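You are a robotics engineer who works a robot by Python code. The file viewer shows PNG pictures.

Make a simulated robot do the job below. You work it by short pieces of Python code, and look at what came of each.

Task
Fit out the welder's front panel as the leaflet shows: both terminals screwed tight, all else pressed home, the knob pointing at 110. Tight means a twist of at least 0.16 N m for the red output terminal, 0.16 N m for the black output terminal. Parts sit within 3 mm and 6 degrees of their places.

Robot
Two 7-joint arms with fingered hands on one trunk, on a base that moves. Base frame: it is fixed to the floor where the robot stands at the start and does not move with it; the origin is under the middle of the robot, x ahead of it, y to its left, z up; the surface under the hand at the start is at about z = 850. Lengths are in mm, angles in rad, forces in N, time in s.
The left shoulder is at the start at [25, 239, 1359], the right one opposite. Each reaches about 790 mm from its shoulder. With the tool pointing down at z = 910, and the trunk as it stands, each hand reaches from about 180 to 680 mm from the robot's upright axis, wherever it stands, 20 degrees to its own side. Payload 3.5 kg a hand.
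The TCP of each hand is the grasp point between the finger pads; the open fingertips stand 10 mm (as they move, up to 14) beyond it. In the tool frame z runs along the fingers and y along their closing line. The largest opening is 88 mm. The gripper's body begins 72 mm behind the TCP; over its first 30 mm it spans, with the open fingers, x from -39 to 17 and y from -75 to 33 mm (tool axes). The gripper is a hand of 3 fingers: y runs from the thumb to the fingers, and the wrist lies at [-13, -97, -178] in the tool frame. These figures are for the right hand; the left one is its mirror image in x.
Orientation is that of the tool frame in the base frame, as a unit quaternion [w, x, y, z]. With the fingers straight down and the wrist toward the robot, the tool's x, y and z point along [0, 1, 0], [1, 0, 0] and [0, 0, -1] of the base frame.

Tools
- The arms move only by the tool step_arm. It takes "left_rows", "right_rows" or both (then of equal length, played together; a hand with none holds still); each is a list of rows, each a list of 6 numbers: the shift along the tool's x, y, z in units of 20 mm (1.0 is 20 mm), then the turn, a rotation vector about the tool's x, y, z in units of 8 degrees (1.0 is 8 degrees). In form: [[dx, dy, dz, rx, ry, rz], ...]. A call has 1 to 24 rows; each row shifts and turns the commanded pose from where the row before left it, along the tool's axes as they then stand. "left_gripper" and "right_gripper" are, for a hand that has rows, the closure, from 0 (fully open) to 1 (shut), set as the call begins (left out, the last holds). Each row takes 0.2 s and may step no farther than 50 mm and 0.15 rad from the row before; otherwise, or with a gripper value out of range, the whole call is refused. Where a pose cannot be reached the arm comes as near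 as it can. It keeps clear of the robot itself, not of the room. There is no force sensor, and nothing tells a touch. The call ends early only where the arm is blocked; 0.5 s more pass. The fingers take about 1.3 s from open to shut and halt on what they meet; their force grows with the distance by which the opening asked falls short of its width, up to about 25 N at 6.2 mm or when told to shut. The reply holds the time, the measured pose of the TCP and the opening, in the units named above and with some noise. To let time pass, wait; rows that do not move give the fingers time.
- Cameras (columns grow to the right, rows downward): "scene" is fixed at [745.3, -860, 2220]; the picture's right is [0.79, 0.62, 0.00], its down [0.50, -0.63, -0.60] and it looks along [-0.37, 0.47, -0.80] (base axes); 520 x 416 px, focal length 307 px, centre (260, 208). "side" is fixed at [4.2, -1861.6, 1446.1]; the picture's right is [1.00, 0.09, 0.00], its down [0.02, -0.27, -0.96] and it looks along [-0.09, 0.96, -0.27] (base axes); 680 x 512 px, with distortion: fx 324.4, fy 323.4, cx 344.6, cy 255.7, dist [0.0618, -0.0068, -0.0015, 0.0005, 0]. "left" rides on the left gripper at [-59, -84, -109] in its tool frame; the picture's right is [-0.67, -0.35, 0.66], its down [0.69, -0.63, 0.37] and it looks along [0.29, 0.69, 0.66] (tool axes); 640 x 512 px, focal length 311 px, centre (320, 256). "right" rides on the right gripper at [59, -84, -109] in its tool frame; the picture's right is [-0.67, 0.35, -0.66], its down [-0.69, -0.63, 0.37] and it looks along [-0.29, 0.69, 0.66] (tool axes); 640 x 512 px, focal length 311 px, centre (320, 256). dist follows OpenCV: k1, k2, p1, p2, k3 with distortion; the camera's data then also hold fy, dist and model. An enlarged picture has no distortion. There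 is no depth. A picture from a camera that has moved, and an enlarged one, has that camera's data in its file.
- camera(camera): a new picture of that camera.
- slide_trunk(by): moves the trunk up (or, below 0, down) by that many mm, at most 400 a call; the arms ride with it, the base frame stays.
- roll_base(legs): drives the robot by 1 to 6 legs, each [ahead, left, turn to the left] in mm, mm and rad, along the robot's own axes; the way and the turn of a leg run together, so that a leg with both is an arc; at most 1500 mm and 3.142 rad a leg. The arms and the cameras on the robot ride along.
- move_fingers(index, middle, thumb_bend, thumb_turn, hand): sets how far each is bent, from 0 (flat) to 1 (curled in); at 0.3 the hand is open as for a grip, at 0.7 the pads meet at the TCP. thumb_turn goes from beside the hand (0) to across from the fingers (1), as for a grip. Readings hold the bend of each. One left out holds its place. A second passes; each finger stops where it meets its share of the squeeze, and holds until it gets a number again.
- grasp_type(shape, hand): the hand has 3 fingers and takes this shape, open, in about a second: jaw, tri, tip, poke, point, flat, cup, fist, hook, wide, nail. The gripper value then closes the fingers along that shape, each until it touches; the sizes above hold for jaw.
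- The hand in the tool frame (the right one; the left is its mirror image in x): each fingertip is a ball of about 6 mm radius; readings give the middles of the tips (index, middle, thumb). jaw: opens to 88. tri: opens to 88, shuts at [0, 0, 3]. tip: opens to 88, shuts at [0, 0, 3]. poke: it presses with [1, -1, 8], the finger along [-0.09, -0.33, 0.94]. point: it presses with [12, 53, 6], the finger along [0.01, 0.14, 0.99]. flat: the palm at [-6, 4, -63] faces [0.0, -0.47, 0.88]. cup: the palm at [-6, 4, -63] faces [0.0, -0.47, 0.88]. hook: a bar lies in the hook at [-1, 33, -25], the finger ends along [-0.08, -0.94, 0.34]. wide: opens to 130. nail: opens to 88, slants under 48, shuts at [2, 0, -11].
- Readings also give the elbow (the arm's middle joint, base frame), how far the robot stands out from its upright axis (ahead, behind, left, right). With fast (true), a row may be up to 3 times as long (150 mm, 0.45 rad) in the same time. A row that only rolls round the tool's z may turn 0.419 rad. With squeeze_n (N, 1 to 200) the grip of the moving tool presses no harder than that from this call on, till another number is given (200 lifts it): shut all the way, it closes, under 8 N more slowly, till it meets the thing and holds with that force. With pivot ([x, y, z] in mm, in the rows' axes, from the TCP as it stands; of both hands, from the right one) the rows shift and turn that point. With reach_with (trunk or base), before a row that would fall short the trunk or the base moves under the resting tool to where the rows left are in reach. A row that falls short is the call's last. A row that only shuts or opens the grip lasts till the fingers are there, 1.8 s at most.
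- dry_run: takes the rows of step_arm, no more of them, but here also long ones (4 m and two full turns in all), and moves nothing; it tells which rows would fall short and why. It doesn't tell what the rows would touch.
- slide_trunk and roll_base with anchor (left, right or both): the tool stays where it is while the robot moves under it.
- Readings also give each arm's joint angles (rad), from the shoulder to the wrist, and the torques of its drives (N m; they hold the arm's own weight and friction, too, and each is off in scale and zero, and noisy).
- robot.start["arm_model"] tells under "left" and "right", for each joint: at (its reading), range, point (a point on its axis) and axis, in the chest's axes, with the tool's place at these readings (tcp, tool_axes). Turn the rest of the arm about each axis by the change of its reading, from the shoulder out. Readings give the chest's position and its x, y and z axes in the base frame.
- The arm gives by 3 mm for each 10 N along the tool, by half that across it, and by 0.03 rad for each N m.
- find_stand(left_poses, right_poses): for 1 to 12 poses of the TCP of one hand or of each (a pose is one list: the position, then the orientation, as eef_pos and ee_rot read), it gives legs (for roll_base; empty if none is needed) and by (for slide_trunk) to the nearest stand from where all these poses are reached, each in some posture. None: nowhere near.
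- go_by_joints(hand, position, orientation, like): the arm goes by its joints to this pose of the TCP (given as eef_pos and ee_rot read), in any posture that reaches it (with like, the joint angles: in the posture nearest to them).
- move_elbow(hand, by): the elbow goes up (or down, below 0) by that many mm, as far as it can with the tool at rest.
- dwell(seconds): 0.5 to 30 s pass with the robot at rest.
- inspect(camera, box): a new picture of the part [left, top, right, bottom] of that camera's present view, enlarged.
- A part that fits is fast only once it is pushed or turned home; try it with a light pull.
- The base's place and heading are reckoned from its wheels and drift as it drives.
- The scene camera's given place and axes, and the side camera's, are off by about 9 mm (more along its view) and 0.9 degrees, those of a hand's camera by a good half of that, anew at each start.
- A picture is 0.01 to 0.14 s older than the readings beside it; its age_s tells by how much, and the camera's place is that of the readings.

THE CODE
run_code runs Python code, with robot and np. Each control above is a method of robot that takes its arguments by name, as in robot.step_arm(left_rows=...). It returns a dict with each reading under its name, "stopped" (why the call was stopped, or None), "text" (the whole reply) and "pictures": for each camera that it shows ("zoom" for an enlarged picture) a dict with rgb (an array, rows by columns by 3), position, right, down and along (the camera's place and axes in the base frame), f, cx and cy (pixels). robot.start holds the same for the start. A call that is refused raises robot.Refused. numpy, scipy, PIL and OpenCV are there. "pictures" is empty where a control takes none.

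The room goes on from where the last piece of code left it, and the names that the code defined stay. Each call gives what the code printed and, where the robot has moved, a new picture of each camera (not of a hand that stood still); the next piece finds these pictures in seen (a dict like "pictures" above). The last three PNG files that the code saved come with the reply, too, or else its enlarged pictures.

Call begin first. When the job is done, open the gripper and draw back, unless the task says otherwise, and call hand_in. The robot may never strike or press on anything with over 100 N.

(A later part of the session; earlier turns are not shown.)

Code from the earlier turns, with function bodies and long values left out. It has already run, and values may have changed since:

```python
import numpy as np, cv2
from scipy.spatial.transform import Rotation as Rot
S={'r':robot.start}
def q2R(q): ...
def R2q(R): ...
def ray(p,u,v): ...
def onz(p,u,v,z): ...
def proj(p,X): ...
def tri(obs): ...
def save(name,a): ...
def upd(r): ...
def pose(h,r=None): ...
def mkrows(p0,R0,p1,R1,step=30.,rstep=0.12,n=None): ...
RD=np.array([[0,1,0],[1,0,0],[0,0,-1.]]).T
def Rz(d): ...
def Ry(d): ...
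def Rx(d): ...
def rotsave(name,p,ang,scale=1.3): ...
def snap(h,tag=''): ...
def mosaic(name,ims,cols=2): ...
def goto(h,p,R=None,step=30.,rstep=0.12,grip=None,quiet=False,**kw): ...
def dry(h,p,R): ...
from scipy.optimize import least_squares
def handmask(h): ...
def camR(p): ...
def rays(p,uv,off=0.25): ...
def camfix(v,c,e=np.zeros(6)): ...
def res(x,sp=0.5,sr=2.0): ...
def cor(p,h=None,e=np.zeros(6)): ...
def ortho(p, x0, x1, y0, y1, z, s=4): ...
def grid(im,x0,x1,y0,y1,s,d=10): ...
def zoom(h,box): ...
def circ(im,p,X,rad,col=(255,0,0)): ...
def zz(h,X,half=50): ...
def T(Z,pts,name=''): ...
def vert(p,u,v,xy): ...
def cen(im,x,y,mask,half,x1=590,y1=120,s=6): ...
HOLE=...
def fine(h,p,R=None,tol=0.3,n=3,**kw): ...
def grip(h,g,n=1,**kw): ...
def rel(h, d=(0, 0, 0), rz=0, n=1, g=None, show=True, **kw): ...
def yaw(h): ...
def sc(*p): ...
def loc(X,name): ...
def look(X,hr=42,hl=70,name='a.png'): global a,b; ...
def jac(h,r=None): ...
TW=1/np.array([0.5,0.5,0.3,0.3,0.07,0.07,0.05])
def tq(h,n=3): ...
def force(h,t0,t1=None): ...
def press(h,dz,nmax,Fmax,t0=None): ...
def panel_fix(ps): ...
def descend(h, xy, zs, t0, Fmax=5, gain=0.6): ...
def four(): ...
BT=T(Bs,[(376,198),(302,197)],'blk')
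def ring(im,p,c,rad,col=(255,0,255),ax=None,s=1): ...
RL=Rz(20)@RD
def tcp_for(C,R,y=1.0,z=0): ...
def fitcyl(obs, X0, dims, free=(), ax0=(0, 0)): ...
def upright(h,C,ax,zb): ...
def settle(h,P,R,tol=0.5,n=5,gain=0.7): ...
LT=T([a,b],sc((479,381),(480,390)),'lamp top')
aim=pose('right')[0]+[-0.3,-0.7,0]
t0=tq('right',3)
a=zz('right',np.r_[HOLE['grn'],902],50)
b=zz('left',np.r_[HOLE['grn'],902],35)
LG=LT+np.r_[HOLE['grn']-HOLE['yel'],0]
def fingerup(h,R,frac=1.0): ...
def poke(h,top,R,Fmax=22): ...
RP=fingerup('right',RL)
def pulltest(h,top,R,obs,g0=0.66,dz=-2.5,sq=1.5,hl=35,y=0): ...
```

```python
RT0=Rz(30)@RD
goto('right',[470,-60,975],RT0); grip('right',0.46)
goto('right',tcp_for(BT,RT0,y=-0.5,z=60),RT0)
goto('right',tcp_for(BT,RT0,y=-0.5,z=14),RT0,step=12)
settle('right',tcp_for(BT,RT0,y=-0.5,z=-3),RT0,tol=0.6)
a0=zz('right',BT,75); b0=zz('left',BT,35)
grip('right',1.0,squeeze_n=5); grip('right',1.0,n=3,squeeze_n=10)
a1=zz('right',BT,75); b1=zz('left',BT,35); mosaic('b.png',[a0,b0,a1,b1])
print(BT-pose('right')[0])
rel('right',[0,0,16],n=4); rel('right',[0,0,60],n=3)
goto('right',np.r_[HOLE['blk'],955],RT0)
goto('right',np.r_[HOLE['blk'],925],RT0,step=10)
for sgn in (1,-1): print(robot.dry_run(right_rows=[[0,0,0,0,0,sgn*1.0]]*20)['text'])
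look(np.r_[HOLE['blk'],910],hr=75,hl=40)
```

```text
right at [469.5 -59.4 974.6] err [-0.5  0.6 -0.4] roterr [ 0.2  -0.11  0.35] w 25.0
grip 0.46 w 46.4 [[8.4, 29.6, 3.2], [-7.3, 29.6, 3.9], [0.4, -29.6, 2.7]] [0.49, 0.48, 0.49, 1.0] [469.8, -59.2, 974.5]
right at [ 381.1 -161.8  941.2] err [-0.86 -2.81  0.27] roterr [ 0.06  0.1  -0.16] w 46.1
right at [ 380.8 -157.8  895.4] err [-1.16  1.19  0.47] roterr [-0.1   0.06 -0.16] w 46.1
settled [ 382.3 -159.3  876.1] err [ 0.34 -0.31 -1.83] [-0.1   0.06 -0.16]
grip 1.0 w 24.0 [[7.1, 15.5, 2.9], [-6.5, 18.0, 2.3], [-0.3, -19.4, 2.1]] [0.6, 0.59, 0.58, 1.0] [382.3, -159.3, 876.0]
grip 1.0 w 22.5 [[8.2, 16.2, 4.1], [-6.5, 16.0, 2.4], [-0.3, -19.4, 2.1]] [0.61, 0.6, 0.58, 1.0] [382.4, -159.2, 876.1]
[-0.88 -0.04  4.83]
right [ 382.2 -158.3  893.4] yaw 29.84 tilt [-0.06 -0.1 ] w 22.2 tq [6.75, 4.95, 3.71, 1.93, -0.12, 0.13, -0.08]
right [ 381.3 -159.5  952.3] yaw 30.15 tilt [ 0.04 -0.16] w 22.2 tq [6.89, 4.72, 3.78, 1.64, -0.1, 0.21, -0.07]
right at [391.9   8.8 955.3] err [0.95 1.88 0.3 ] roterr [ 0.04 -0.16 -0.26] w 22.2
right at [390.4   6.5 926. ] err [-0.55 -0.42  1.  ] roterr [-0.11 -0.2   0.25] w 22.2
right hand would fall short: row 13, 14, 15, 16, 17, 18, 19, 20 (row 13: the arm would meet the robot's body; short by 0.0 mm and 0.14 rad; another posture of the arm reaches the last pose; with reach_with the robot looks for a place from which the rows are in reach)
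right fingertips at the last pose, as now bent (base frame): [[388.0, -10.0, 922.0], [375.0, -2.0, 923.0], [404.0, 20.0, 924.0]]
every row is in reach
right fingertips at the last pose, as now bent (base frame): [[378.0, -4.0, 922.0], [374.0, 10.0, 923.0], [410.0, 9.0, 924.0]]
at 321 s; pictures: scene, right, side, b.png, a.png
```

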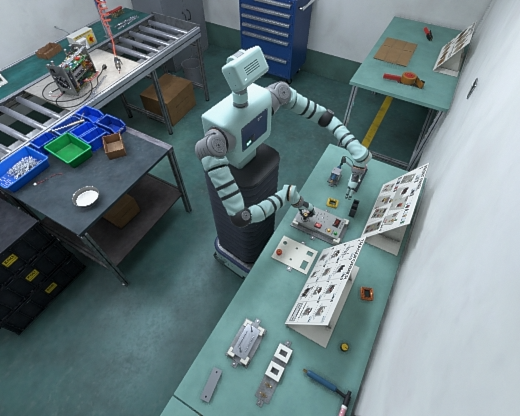

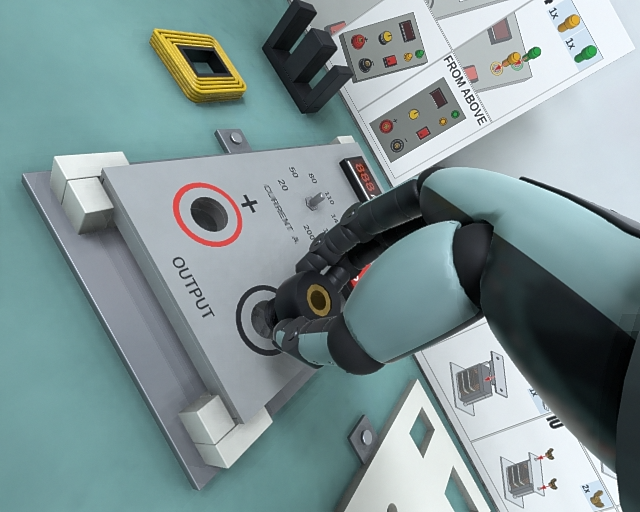

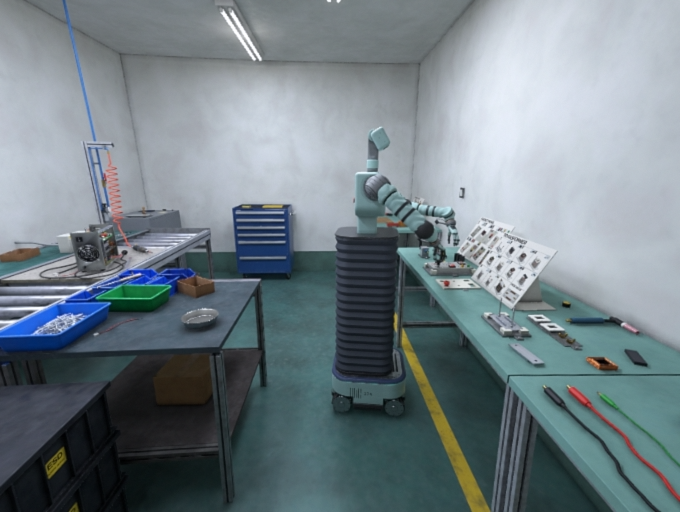

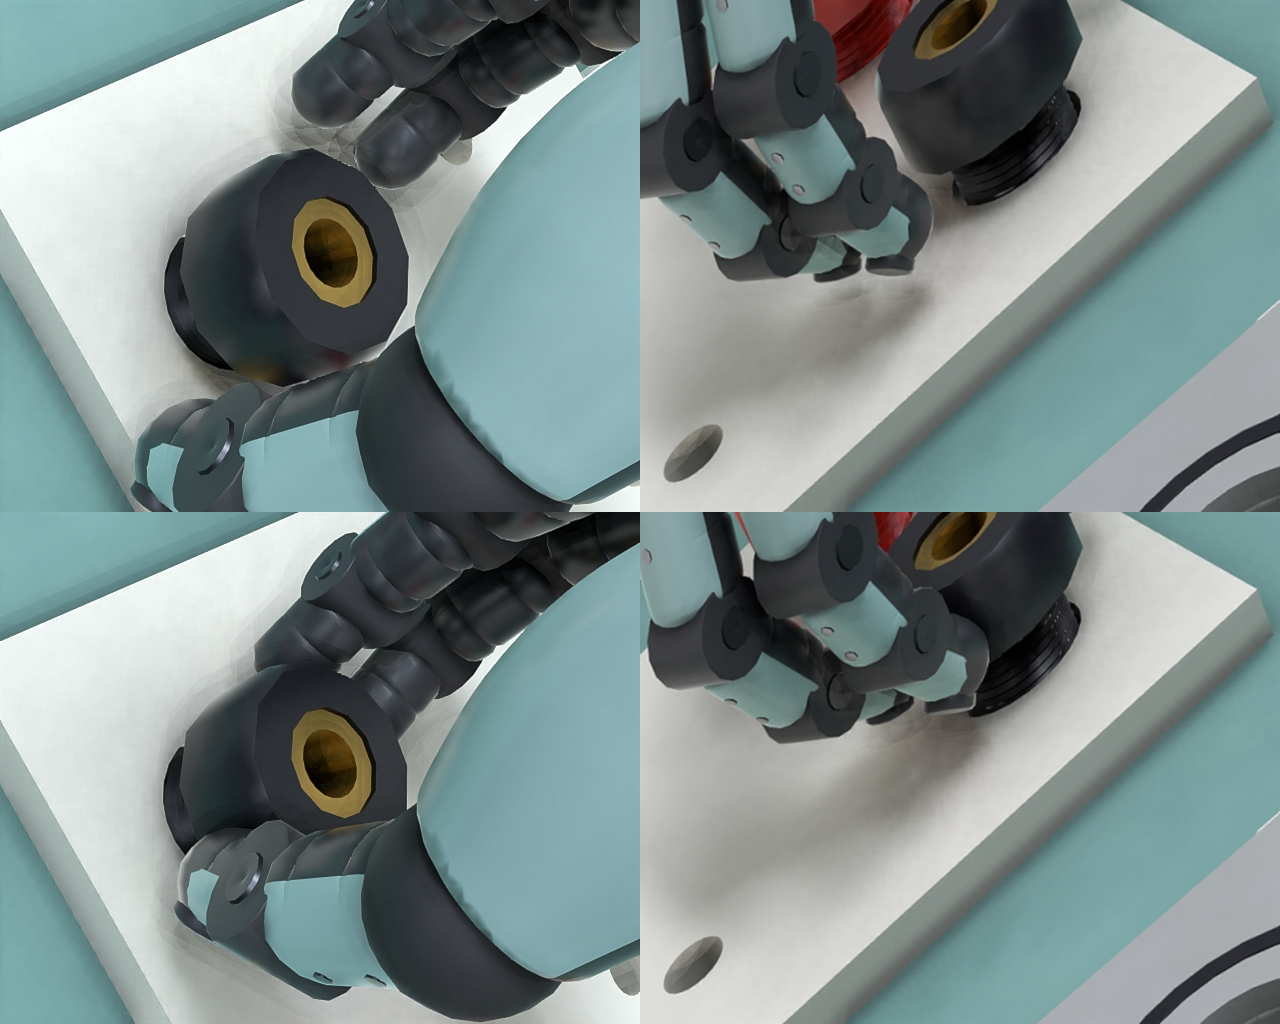

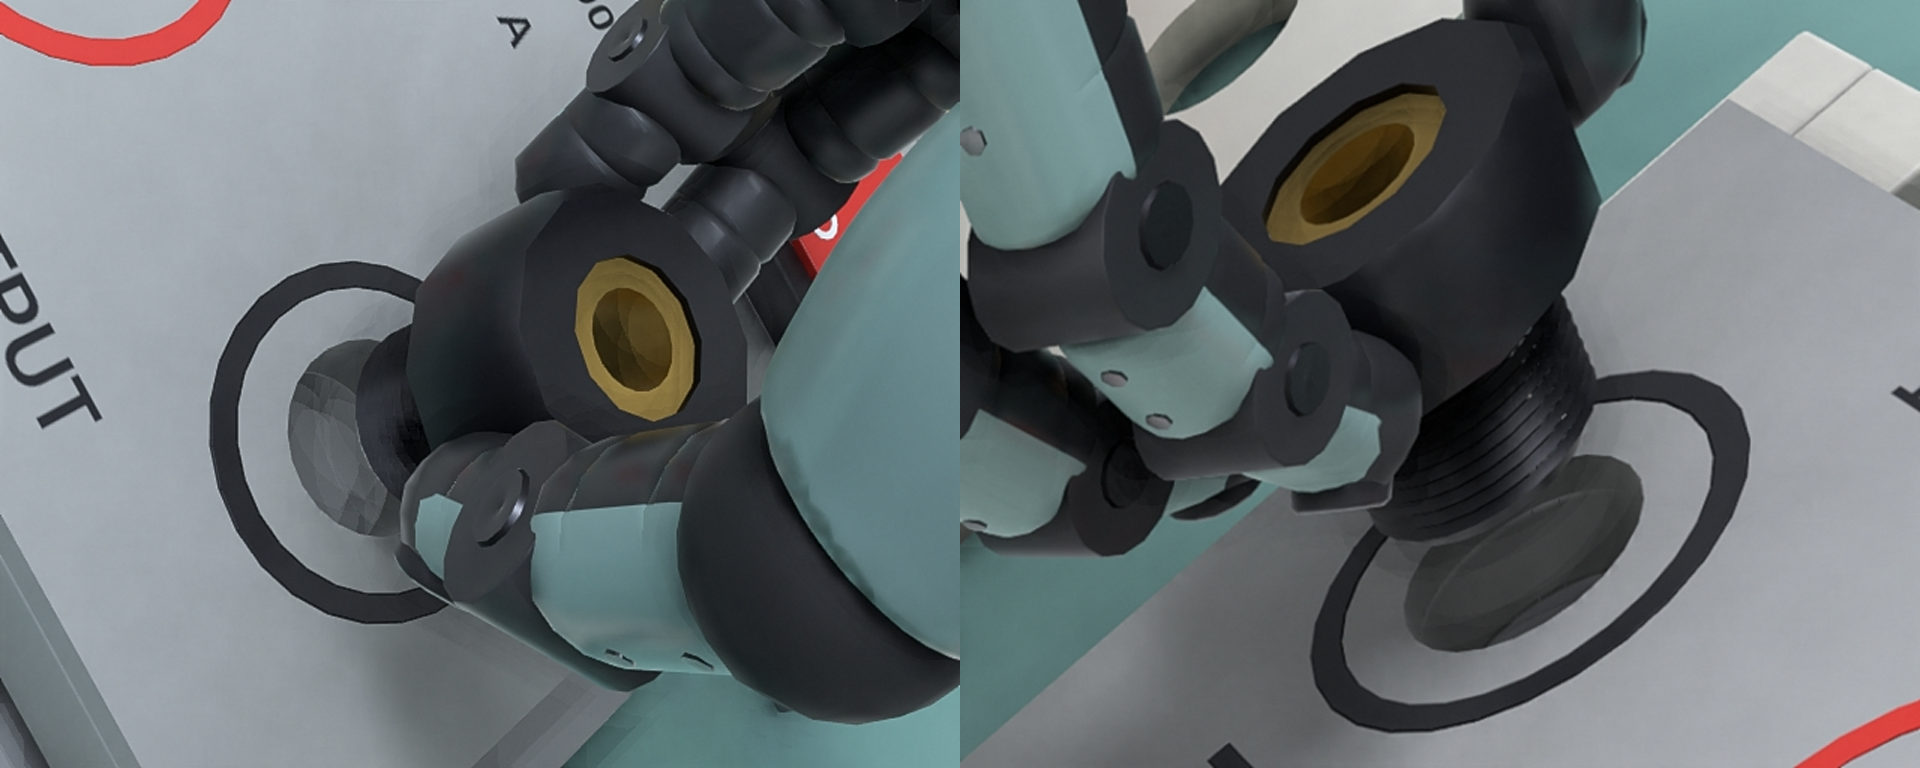

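```python
Ct=T([a,b],sc((632,340),(398,173)),'top'); H=T([a,b],sc((366,437),(564,553)),'hole')
p,R=pose('right'); print('top-tcp',Ct-p)
ims=[]
for z in (a,b):
    im=cv2.resize(z['rgb'],None,fx=1.5,fy=1.5,interpolation=cv2.INTER_CUBIC)
    for dz,r_ in [(0,4.5),(-14.5,14.5),(-22,10),(-28,9.5)]: ring(im,z,Ct+[0,0,dz],r_,s=1.5)
    ring(im,z,H,10.3,(0,255,0),s=1.5); ims.append(im)
mosaic('b.png',ims)
```

```text
top [390.62   5.97 931.25] [0.45 0.45]
hole [390.44   6.9  890.08] [0.06 0.06]
top-tcp [ 0.22 -0.53  5.25]
at 321 s; pictures: b.png
```

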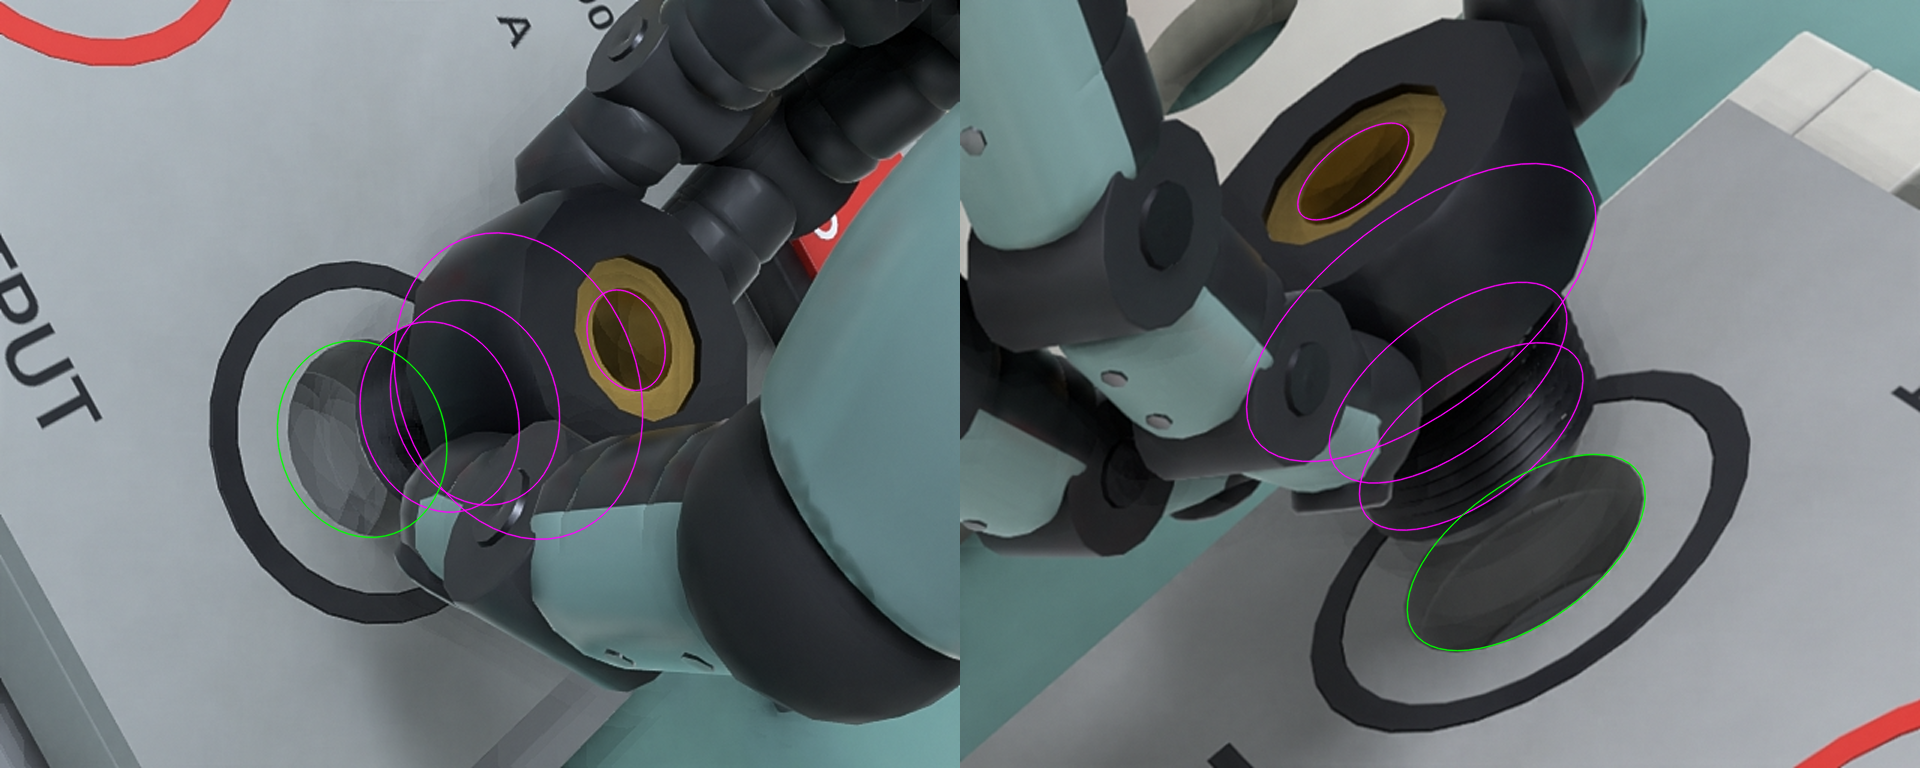

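```python
H=T([a,b],sc((373,437),(564,553)),'hole')
aim=p+np.r_[(H-Ct)[:2],0]+[0,-0.2,0]; print(aim)
settle('right',np.r_[aim[:2],917.5],RT0,tol=0.5)
t0=tq('right',3)
descend('right',aim,[-1.5]*7,t0,Fmax=3.5,gain=0.4)
look(np.r_[HOLE['blk'],903],hr=75,hl=40)
```

```text
hole [390.7    6.77 890.3 ] [0.42 0.42]
[390.48   7.1  926.  ]
settled [390.5   7.  917.3] err [ 0.02 -0.1  -0.2 ] [ 0.37  0.18 -0.16]
pos [389.5   6.4 917. ] F [-0.91 -1.    1.31] w 21.3
pos [391.8   6.4 915.6] F [ 0.17  0.14 -0.08] w 21.3
pos [391.4   6.6 914.4] F [-0.03 -0.05  0.21] w 21.3
pos [389.4   6.9 912.3] F [ 0.58 -0.25  0.62] w 21.3
pos [390.3   8.5 910.7] F [ 0.95  0.4  -0.  ] w 21.3
pos [389.8   6.8 908. ] F [-0.16 -0.36  0.28] w 21.3
pos [390.8   8.3 906.6] F [-0.07 -0.36  0.19] w 21.3
at 327 s; pictures: scene, right, side, a.png
```

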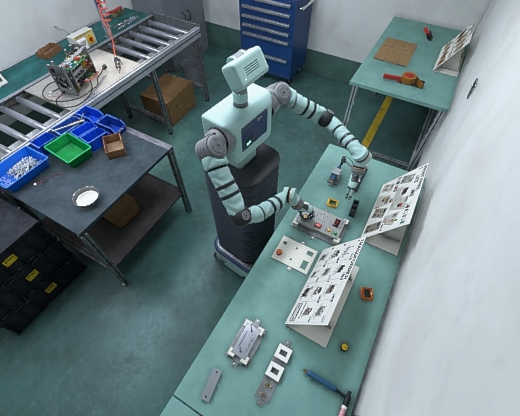

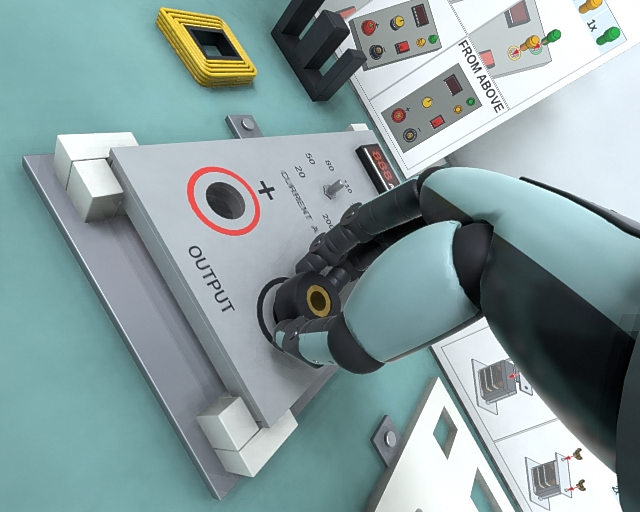

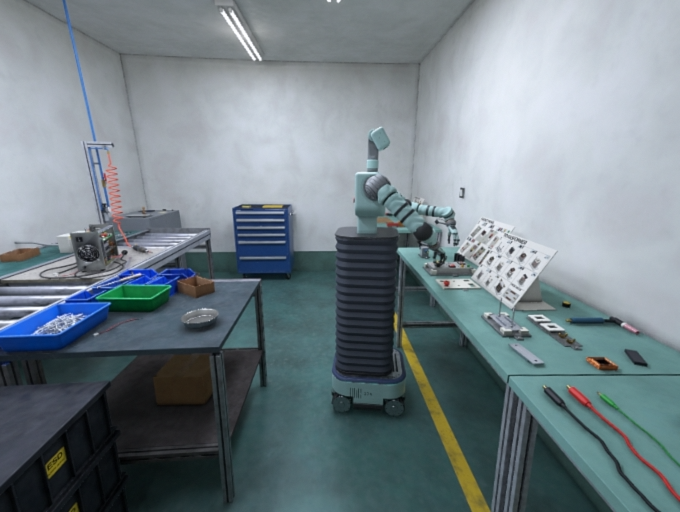

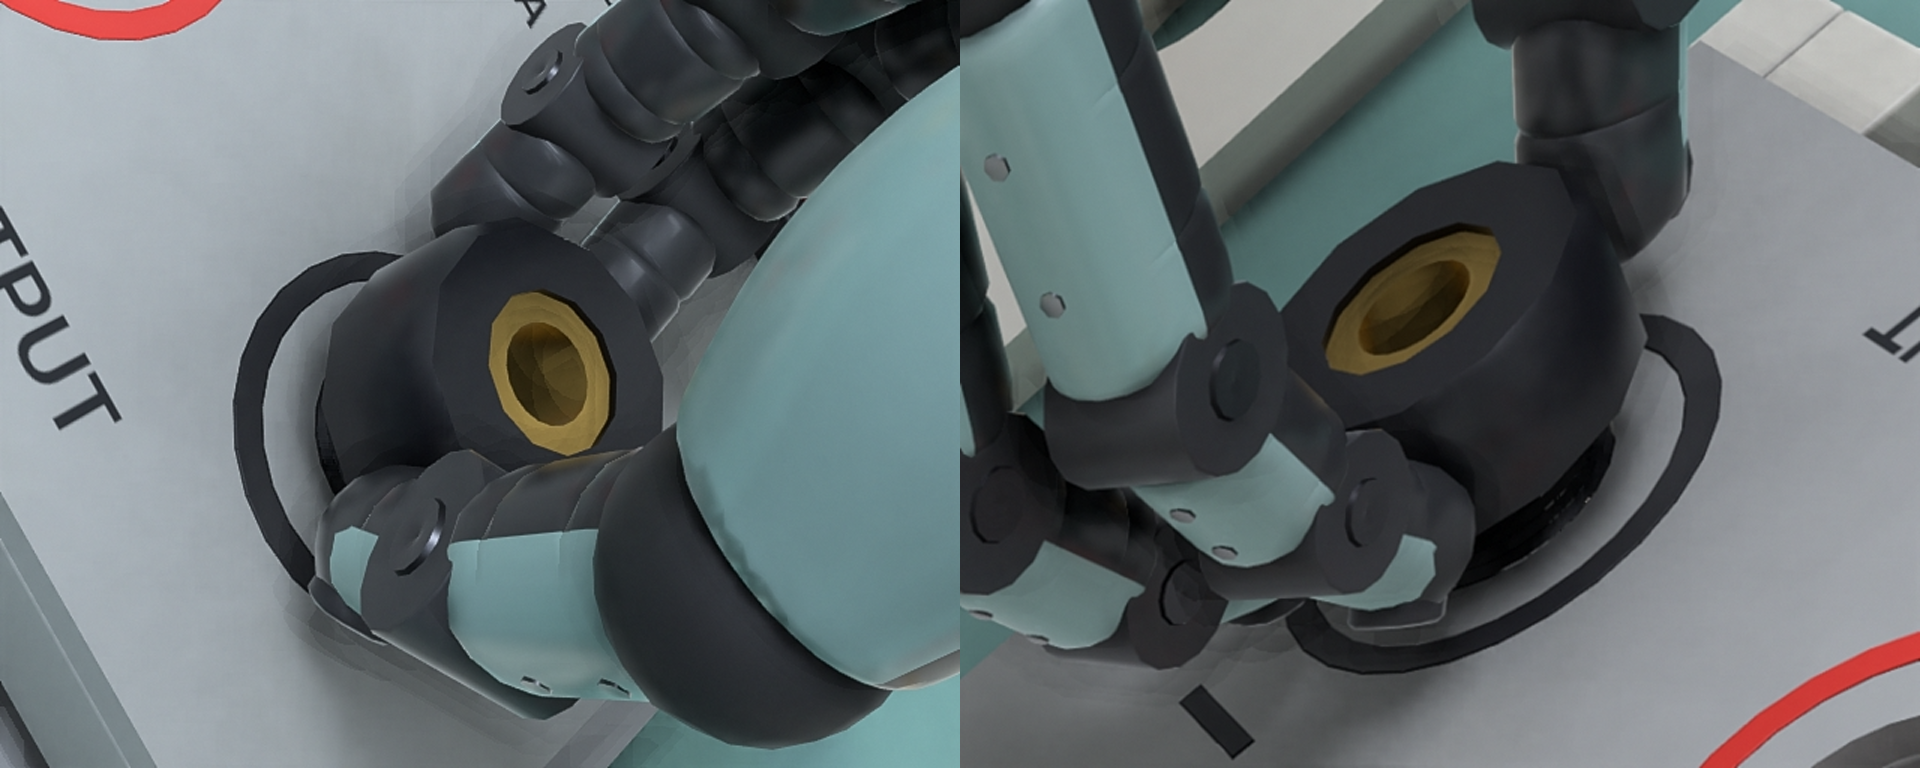

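```python
descend('right',aim,[-1.2]*6,t0,Fmax=3.0,gain=0.3)
look(np.r_[HOLE['blk'],903],hr=75,hl=40)
```

```text
pos [391.7   6.3 907.4] F [ 0.01 -0.02  0.19] w 21.3
pos [391.3   7.5 904.2] F [ 0.38 -0.38  0.32] w 21.3
pos [390.9   7.7 903.5] F [ 1.43  0.22 -0.46] w 21.1
pos [390.8   7.6 903.3] F [1.41 0.25 1.44] w 21.1
pos [390.7   6.7 903.5] F [3.6  2.48 0.46] w 21.3
pos [390.7   6.7 903.1] F [2.99 1.67 3.1 ] w 21.7
at 330 s; pictures: scene, right, side, a.png
```

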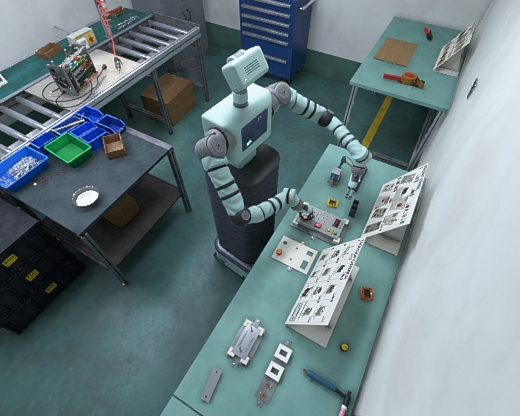

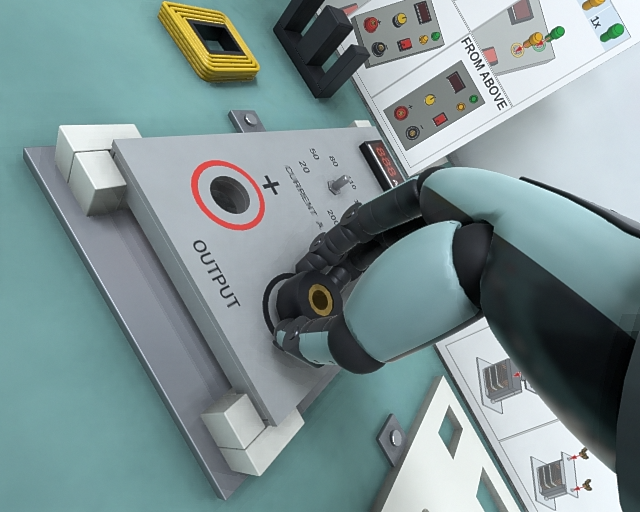

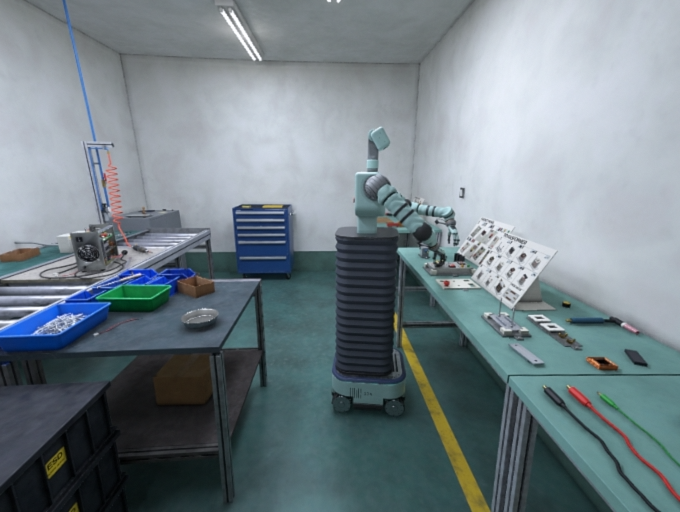

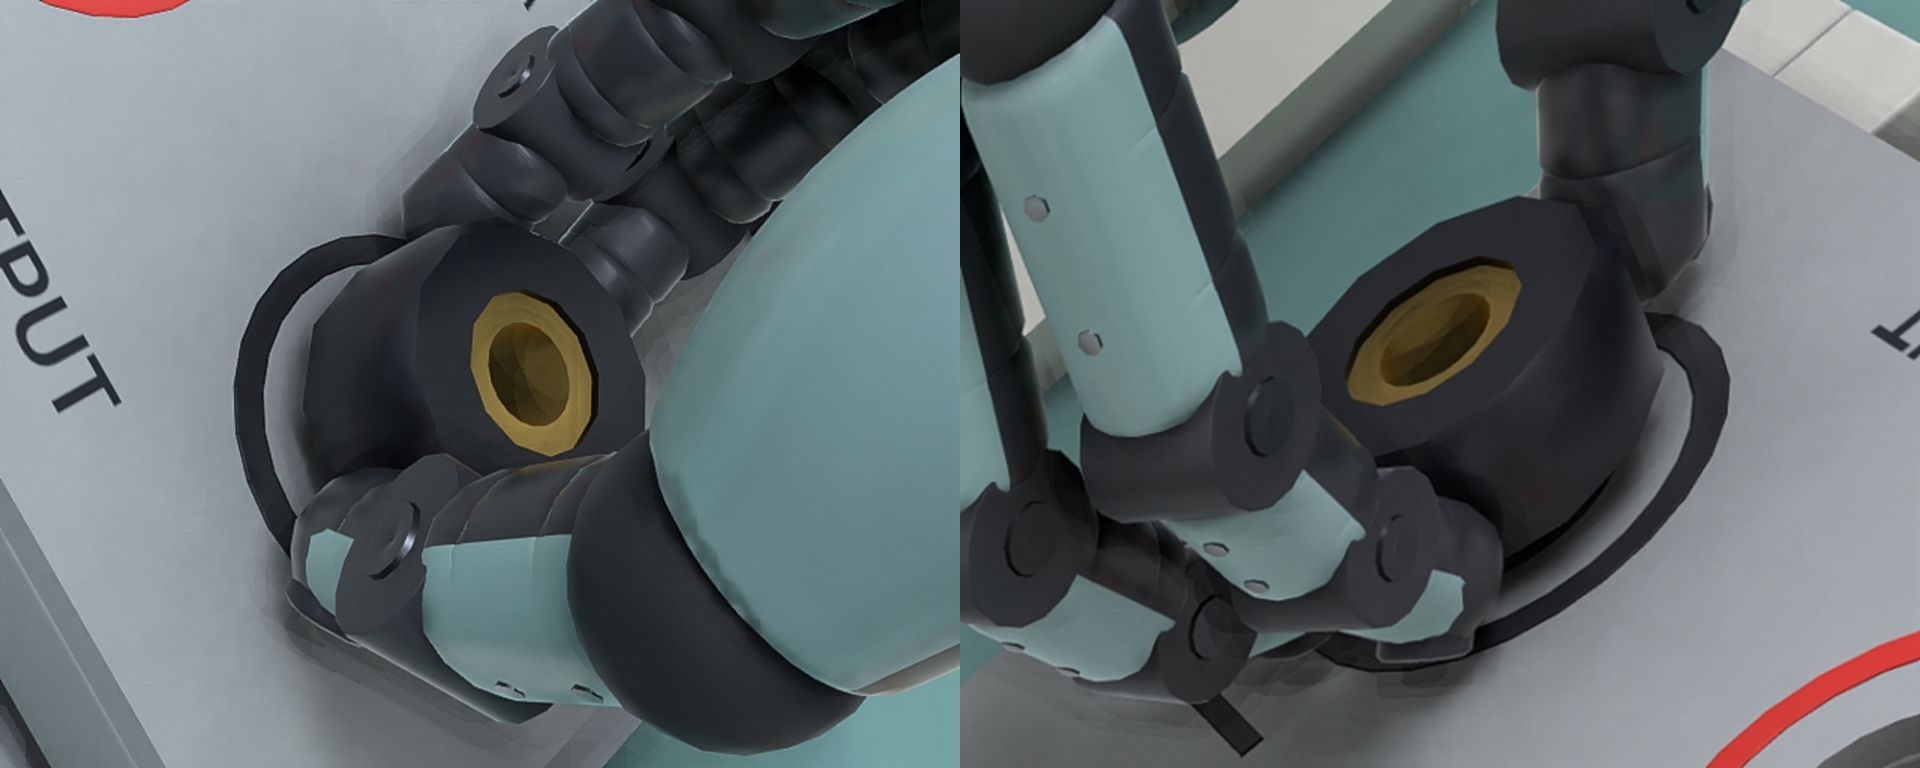

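```python
def turn(h,deg,dz=0,per=8.,g=None,**kw):
    n=int(np.ceil(abs(deg)/per)); rows=[[0,0,dz/20/n,0,0,deg/n/8]]*n
    for i in range(0,n,24):
        a_={h+'_rows':rows[i:i+24]}
        if g is not None: a_[h+'_gripper']=g
        r=upd(robot.step_arm(**a_,**kw))
        extra=[l for l in r['text'].split('\n') if not l.split(':')[0] in r and 'joints allow' not in l]
        if extra: print('  !!',extra)
    p,R=pose(h); print('turn',deg,'->',p,'yaw %.1f'%yaw(h),'tilt',np.degrees(R[:2,2]),'w',r[h+'_width'],'tips',np.array(r[h+'_fingertips'])[:,:2].ravel())
    return r
def wrench(h,t0,t1):
    J,_=jac(h); A=J*TW[:,None]; lam=np.diag([1/20]*3+[1/0.3,1/0.3,1/2])*0.4
    return np.linalg.lstsq(np.vstack([A,lam]),np.r_[-(t1-t0)*TW,np.zeros(6)],rcond=None)[0]
turn('right',32,0.2); turn('right',32,0.2)
look(np.r_[HOLE['blk'],903],hr=75,hl=40)
```

```text
turn 32 -> [391.3   7.5 902.4] yaw -2.1 tilt [-0.24  0.25] w 22.5 tips [  7.7  14.5  -8.1  17.8   0.3 -17.3]
turn 32 -> [391.5   7.  901.9] yaw -33.8 tilt [-0.17  0.56] w 22.4 tips [  7.6  16.4  -7.6  17.5   0.3 -17.3]
at 332 s; pictures: scene, right, side, a.png
```

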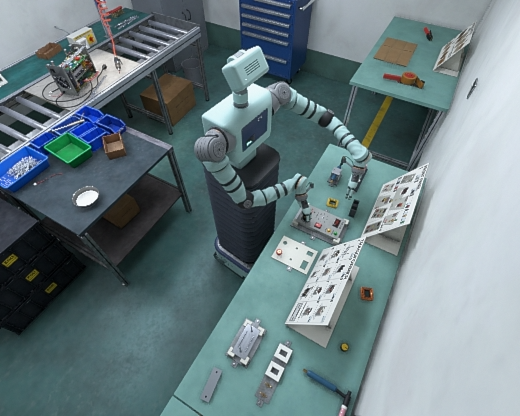

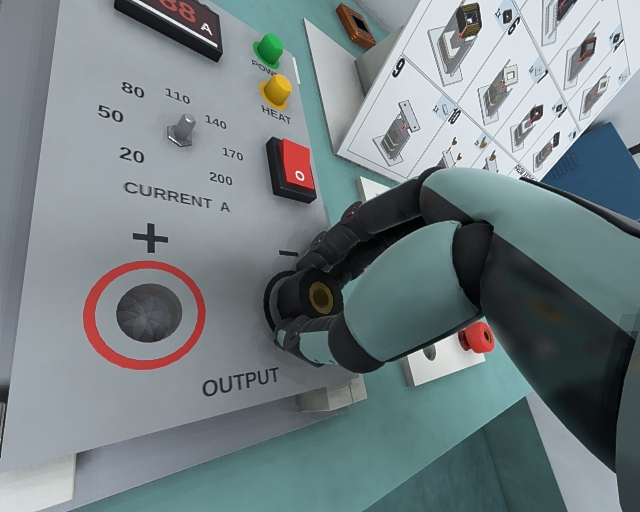

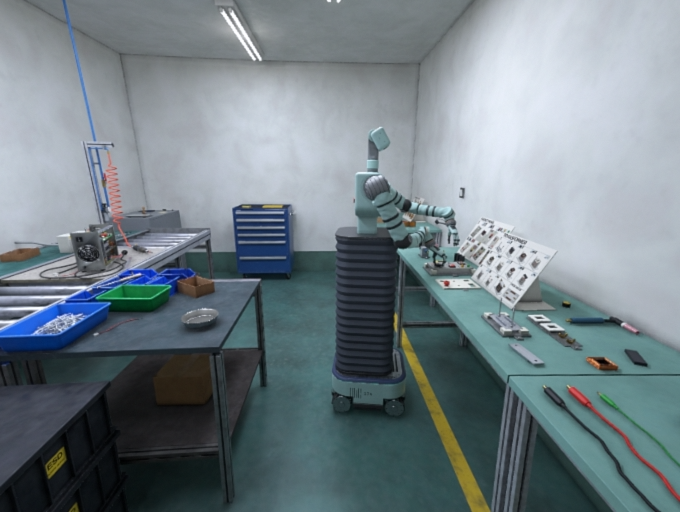

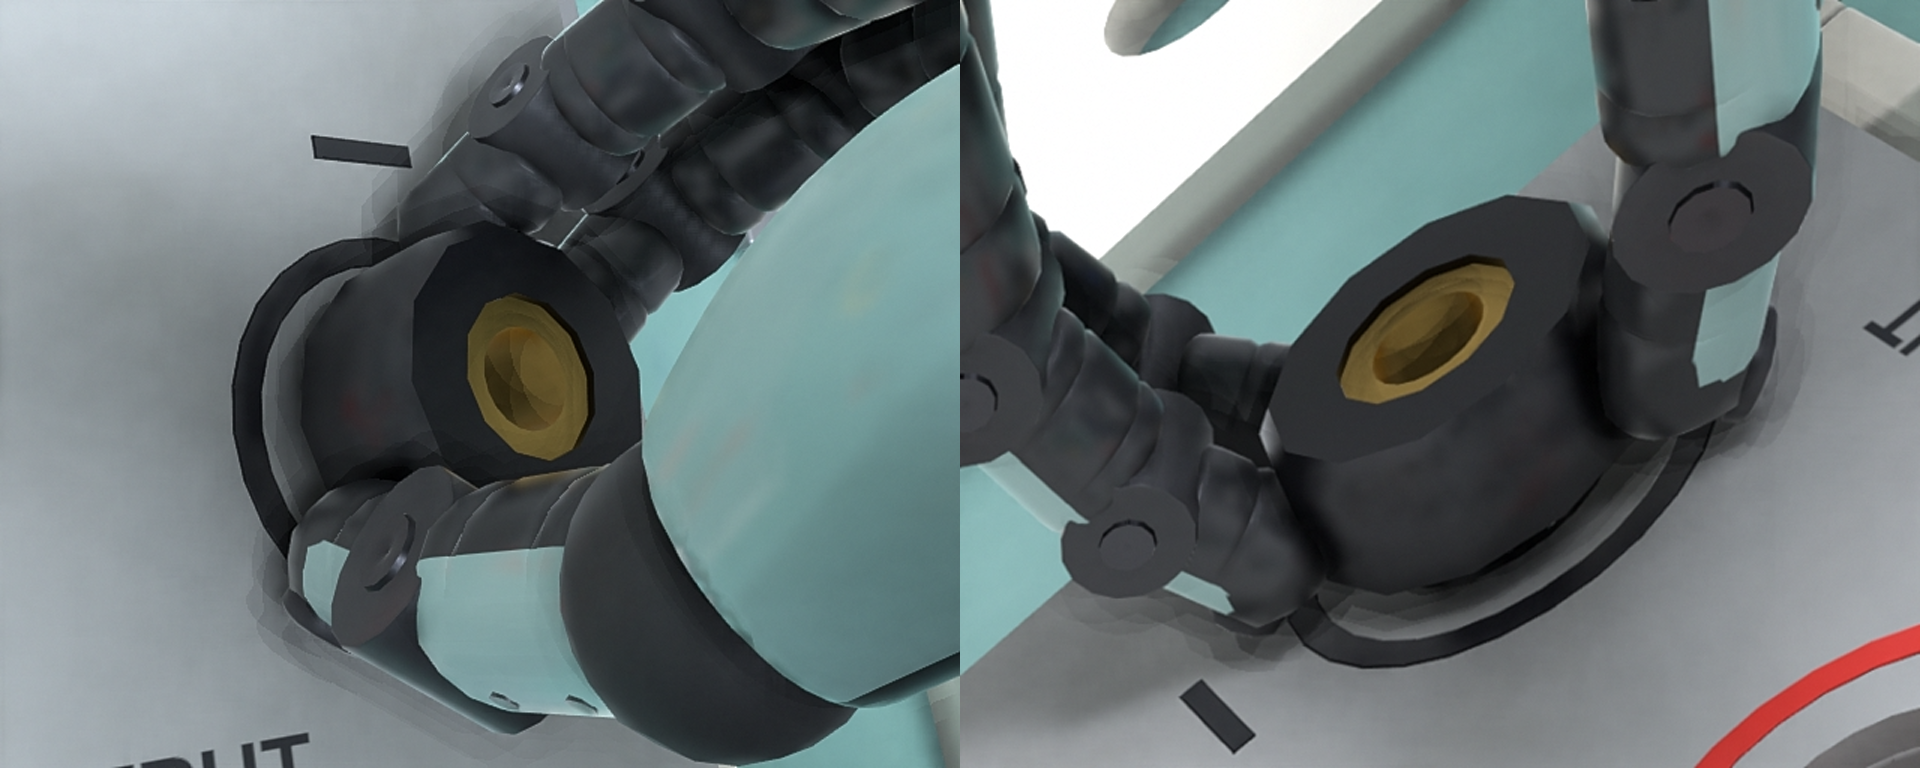

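```python
def brass(p,c,s=16,half=13):
    im=ortho(p,c[0]-half,c[0]+half,c[1]-half,c[1]+half,c[2],s).astype(float)
    R_,G_,B_=im[...,0],im[...,1],im[...,2]
    m=((G_-B_)/(G_+B_+10)>0.16)&(G_>0.55*R_)&(G_>25)
    m=cv2.morphologyEx(m.astype(np.uint8),cv2.MORPH_OPEN,np.ones((5,5)))
    cs,_=cv2.findContours(m,cv2.RETR_EXTERNAL,cv2.CHAIN_APPROX_NONE)
    cc=max(cs,key=cv2.contourArea)[:,0,:].astype(float)
    X=c[0]+half-(cc[:,1]+.5)/s; Y=c[1]+half-(cc[:,0]+.5)/s
    def f(x):
        th=np.arctan2(Y-x[1],X-x[0])-x[3]; ph=(th%(np.pi/6))-np.pi/12
        return np.hypot(X-x[0],Y-x[1])*np.cos(ph)-x[2]*(1+x[4]*np.cos(2*(th+x[3]))+x[5]*np.sin(2*(th+x[3])))
    best=min((least_squares(f,[X.mean(),Y.mean(),6.8,a0,0,0],loss='cauchy',f_scale=0.05) for a0 in np.radians([0,10,20])),key=lambda s_:s_.cost)
    x=best.x; return np.array([x[0],x[1],c[2]]),np.degrees(x[3])%30,x[2],float(np.median(np.abs(best.fun)))
def ringc(p,name,z=891):
    # centre of the printed ring round a terminal, from its visible outer edge
    c=HOLE[name]; s=8; half=24
    im=ortho(p,c[0]-half,c[0]+half,c[1]-half,c[1]+half,z,s).astype(np.float32)
    g=im[...,1]; pts=[]
    for th in np.radians(np.arange(0,360,4)):
        r_=np.arange(16.5,21.5,0.1); u=(half-r_*np.sin(th))*s-.5; v=(half-r_*np.cos(th))*s-.5
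        pr_=cv2.remap(g,u[None].astype(np.float32),v[None].astype(np.float32),cv2.INTER_LINEAR)[0]
        d_=np.convolve(np.gradient(pr_),np.ones(3)/3,'same'); i=np.argmax(d_)
        if d_[i]>3 and pr_[-1]>80 and 2<i<47: pts.append(c+r_[i]*np.array([np.cos(th),np.sin(th)]))
    pts=np.array(pts); s_=least_squares(lambda x:np.linalg.norm(pts-x,axis=1)-18.75,c,loss='cauchy',f_scale=0.15)
    return np.r_[s_.x,z],len(pts)
def height(name,h='left',zt=908,half=40):
    p=zz(h,np.r_[HOLE[name],900],half)
    rc,n=ringc(p,name); c,ang,rad,e=brass(p,np.r_[rc[:2],zt])
    o=p['position']; d_=c-o; t=((rc[:2]-o[:2])@d_[:2])/(d_[:2]@d_[:2]); X=o+t*d_
    print(name,h,'ring',rc[:2],n,'top above panel %.2f'%(X[2]-891),'lat %.2f'%np.linalg.norm(X[:2]-rc[:2]),'ang %.1f r %.2f e %.3f'%(ang,rad,e)); return p,X[2]-891,ang
height('blk'); print(brass(a,np.r_[HOLE['blk'],908]))
grip('right',0.5,squeeze_n=200)
AX=np.r_[aim[:2],0]
print(pose('right')[0])
height('blk')
goto('right',AX+[0,0,904],pose('right')[1]); turn('right',-128,per=16)
look(np.r_[HOLE['blk'],903],hr=75,hl=40)
```

```text
blk left ring [390.8   7.6] 42 top above panel 18.01 lat 0.04 ang 9.6 r 6.83 e 0.047
(array([390.79,   5.53, 908.  ]), np.float64(8.822390561984184), np.float64(7.089367014380835), 0.037187901243759924)
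grip 0.5 w 44.9 [[7.1, 29.4, 3.6], [-8.1, 28.2, 2.6], [0.9, -28.9, 2.7]] [0.49, 0.5, 0.5, 1.0] [389.5, 7.8, 899.3]
[389.5   7.8 899.3]
blk left ring [390.7    7.79] 53 top above panel 18.00 lat 0.03 ang 9.9 r 6.82 e 0.048
right at [391.5   7.9 904. ] err [1.02 0.8  0.  ] roterr [0.05 0.15 0.  ] w 44.1
turn -128 -> [392.3   5.8 904.7] yaw 93.9 tilt [-0.47  0.44] w 44.1 tips [  7.1  27.8  -8.1  28.2   0.9 -28.9]
at 336 s; pictures: scene, right, side, a.png
```

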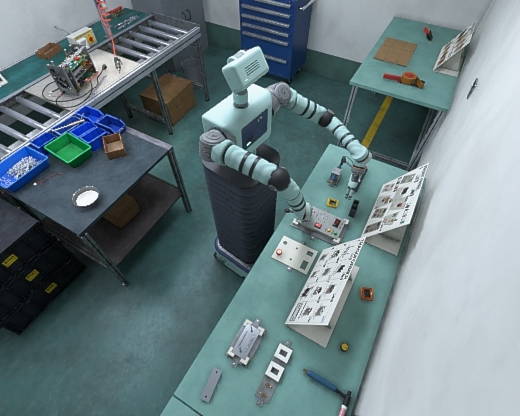

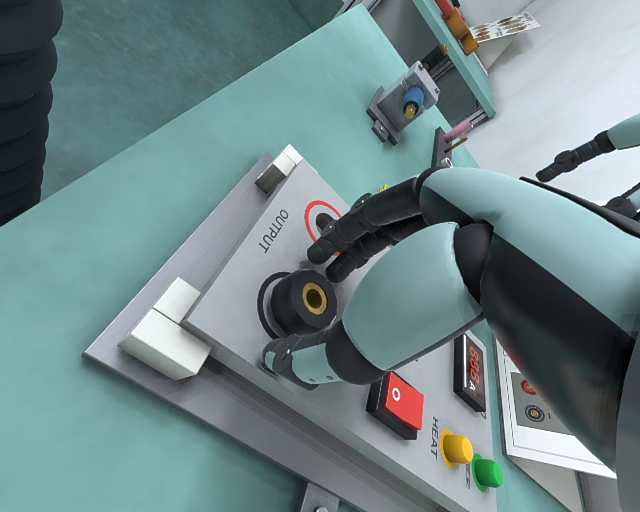

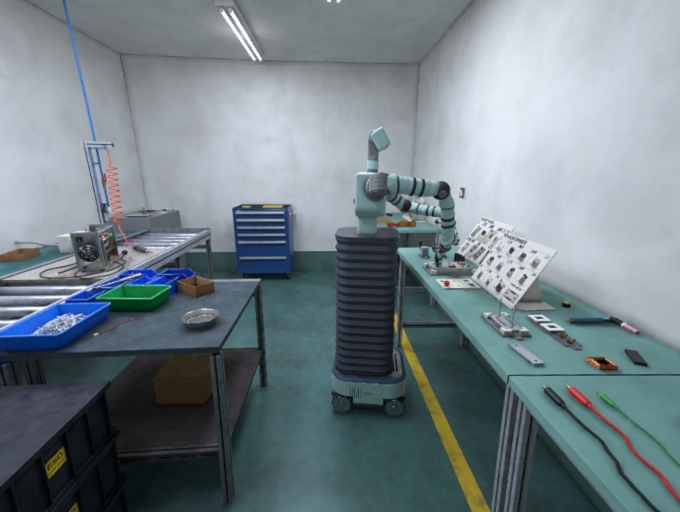

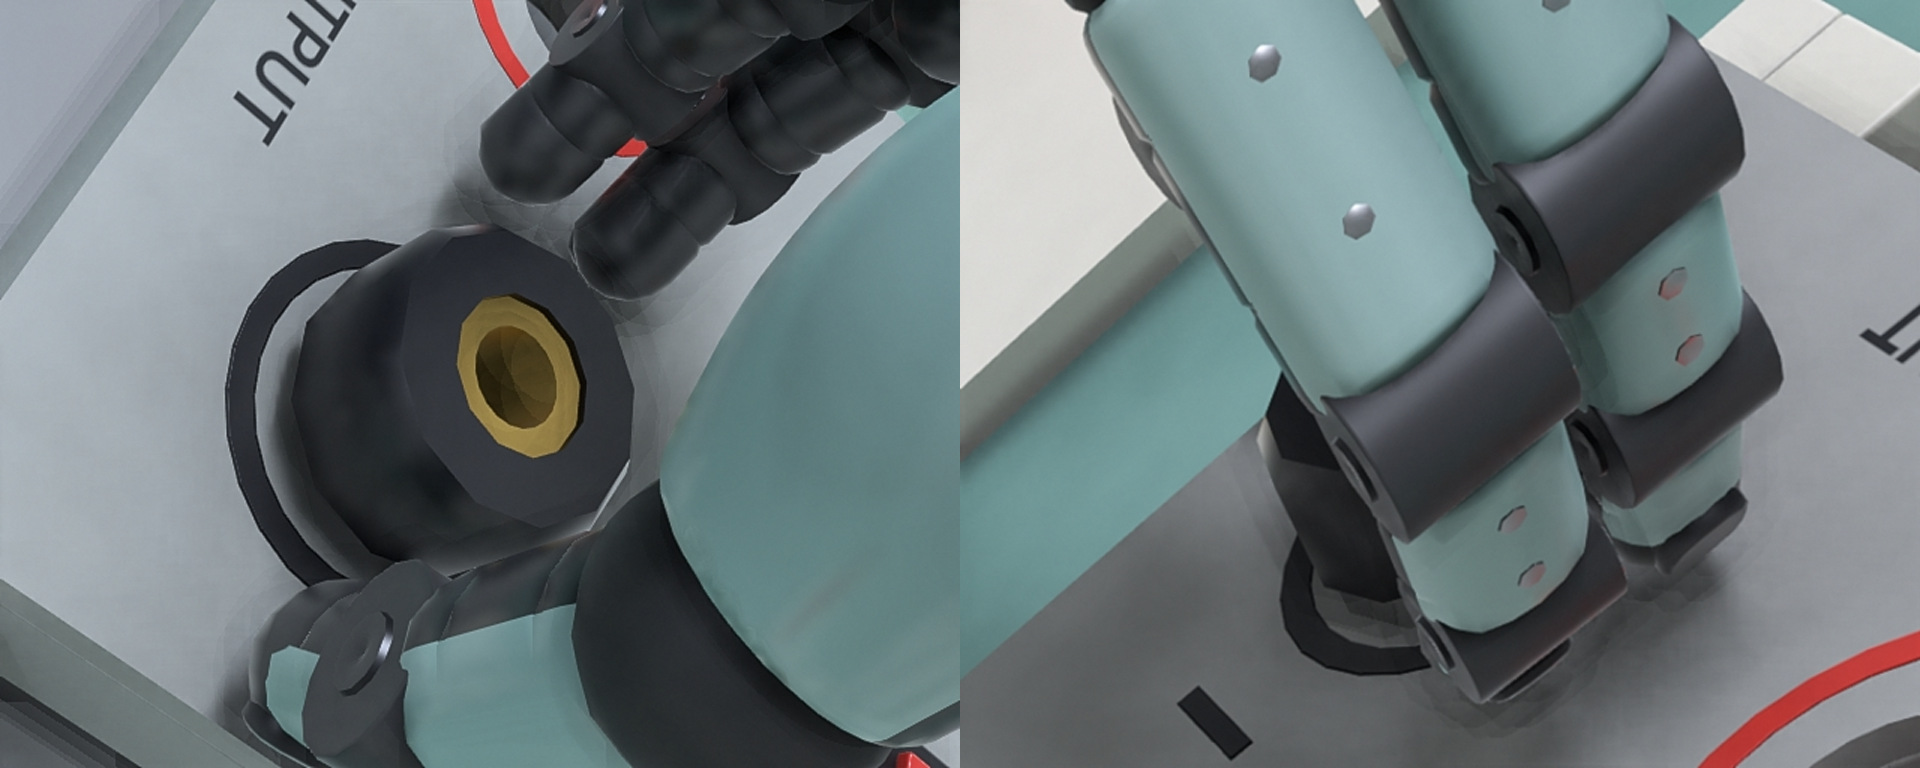

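```python
def tang(name,zt):
    p=zz('right',np.r_[HOLE[name],zt],45); c,ang,rad,e=brass(p,np.r_[HOLE[name],zt]); return ang,e,p
def stroke(name,zt,total,sq,push=2.0,step=12,zg=903.5,track=True):
    settle('right',AX+[0,0,zg],Rz(yaw('right'))@RD,tol=0.7,n=3)
    grip('right',1.0,squeeze_n=min(sq,5)); grip('right',1.0,n=2,squeeze_n=sq)
    if push: rel('right',[0,0,-push],show=False)
    ang,e,_=tang(name,zt); y=yaw('right'); tot=0; slips=0; log=[]
    for i in range(int(total/step)):
        r=upd(robot.step_arm(right_rows=[[0,0,0.05/40,0,0,step/16]]*2))
        if r.get('stopped') or 'short' in r['text']: print(r['text']); break
        a2,e,_=tang(name,zt); y2=yaw('right'); dy=y2-y
        d_=(a2-ang-dy/2+15)%30-15+dy/2; tot+=d_
        log.append((round(y2),round(d_,1))); ang,y=a2,y2
        slips=slips+1 if d_>dy*0.4 else 0
        if slips>=2: print('SLIP'); break
    print(log,'total %.0f'%tot,'pos',pose('right')[0],'w',S['r']['right_width']); return slips>=2
def rewind(name,to=96,zg=904):
    grip('right',0.5,squeeze_n=200)
    goto('right',AX+[0,0,zg],pose('right')[1],quiet=True)
    if yaw('right')<30: height(name)
    turn('right',yaw('right')-to,per=16)
sl=stroke('blk',908.5,120,8)
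height('blk')
look(np.r_[HOLE['blk'],903],hr=75,hl=40)
```

```text
settled [390.1   7.5 903. ] err [-0.38  0.4  -0.5 ] [-0.12  0.23  0.12]
grip 1.0 w 22.4 [[7.0, 14.9, 4.3], [-7.0, 15.8, 3.1], [0.3, -21.4, 3.1]] [0.61, 0.6, 0.57, 1.0] [389.9, 7.8, 903.3]
grip 1.0 w 21.8 [[6.6, 13.5, 3.5], [-7.0, 15.8, 3.1], [1.4, -21.5, 3.0]] [0.62, 0.61, 0.57, 1.0] [390.2, 7.9, 902.9]
[(82, np.float64(-10.6)), (70, np.float64(-10.7)), (58, np.float64(-13.3)), (46, np.float64(-11.7)), (34, np.float64(-11.4)), (22, np.float64(-12.3)), (10, np.float64(-12.4)), (-2, np.float64(-10.0)), (-14, np.float64(-10.4)), (-26, np.float64(-11.8))] total -115 pos [392.5   6.2 902. ] w 21.2
blk left ring [391.2    6.44] 41 top above panel 17.50 lat 0.03 ang 14.8 r 6.79 e 0.047
at 348 s; pictures: scene, right, side, a.png
```

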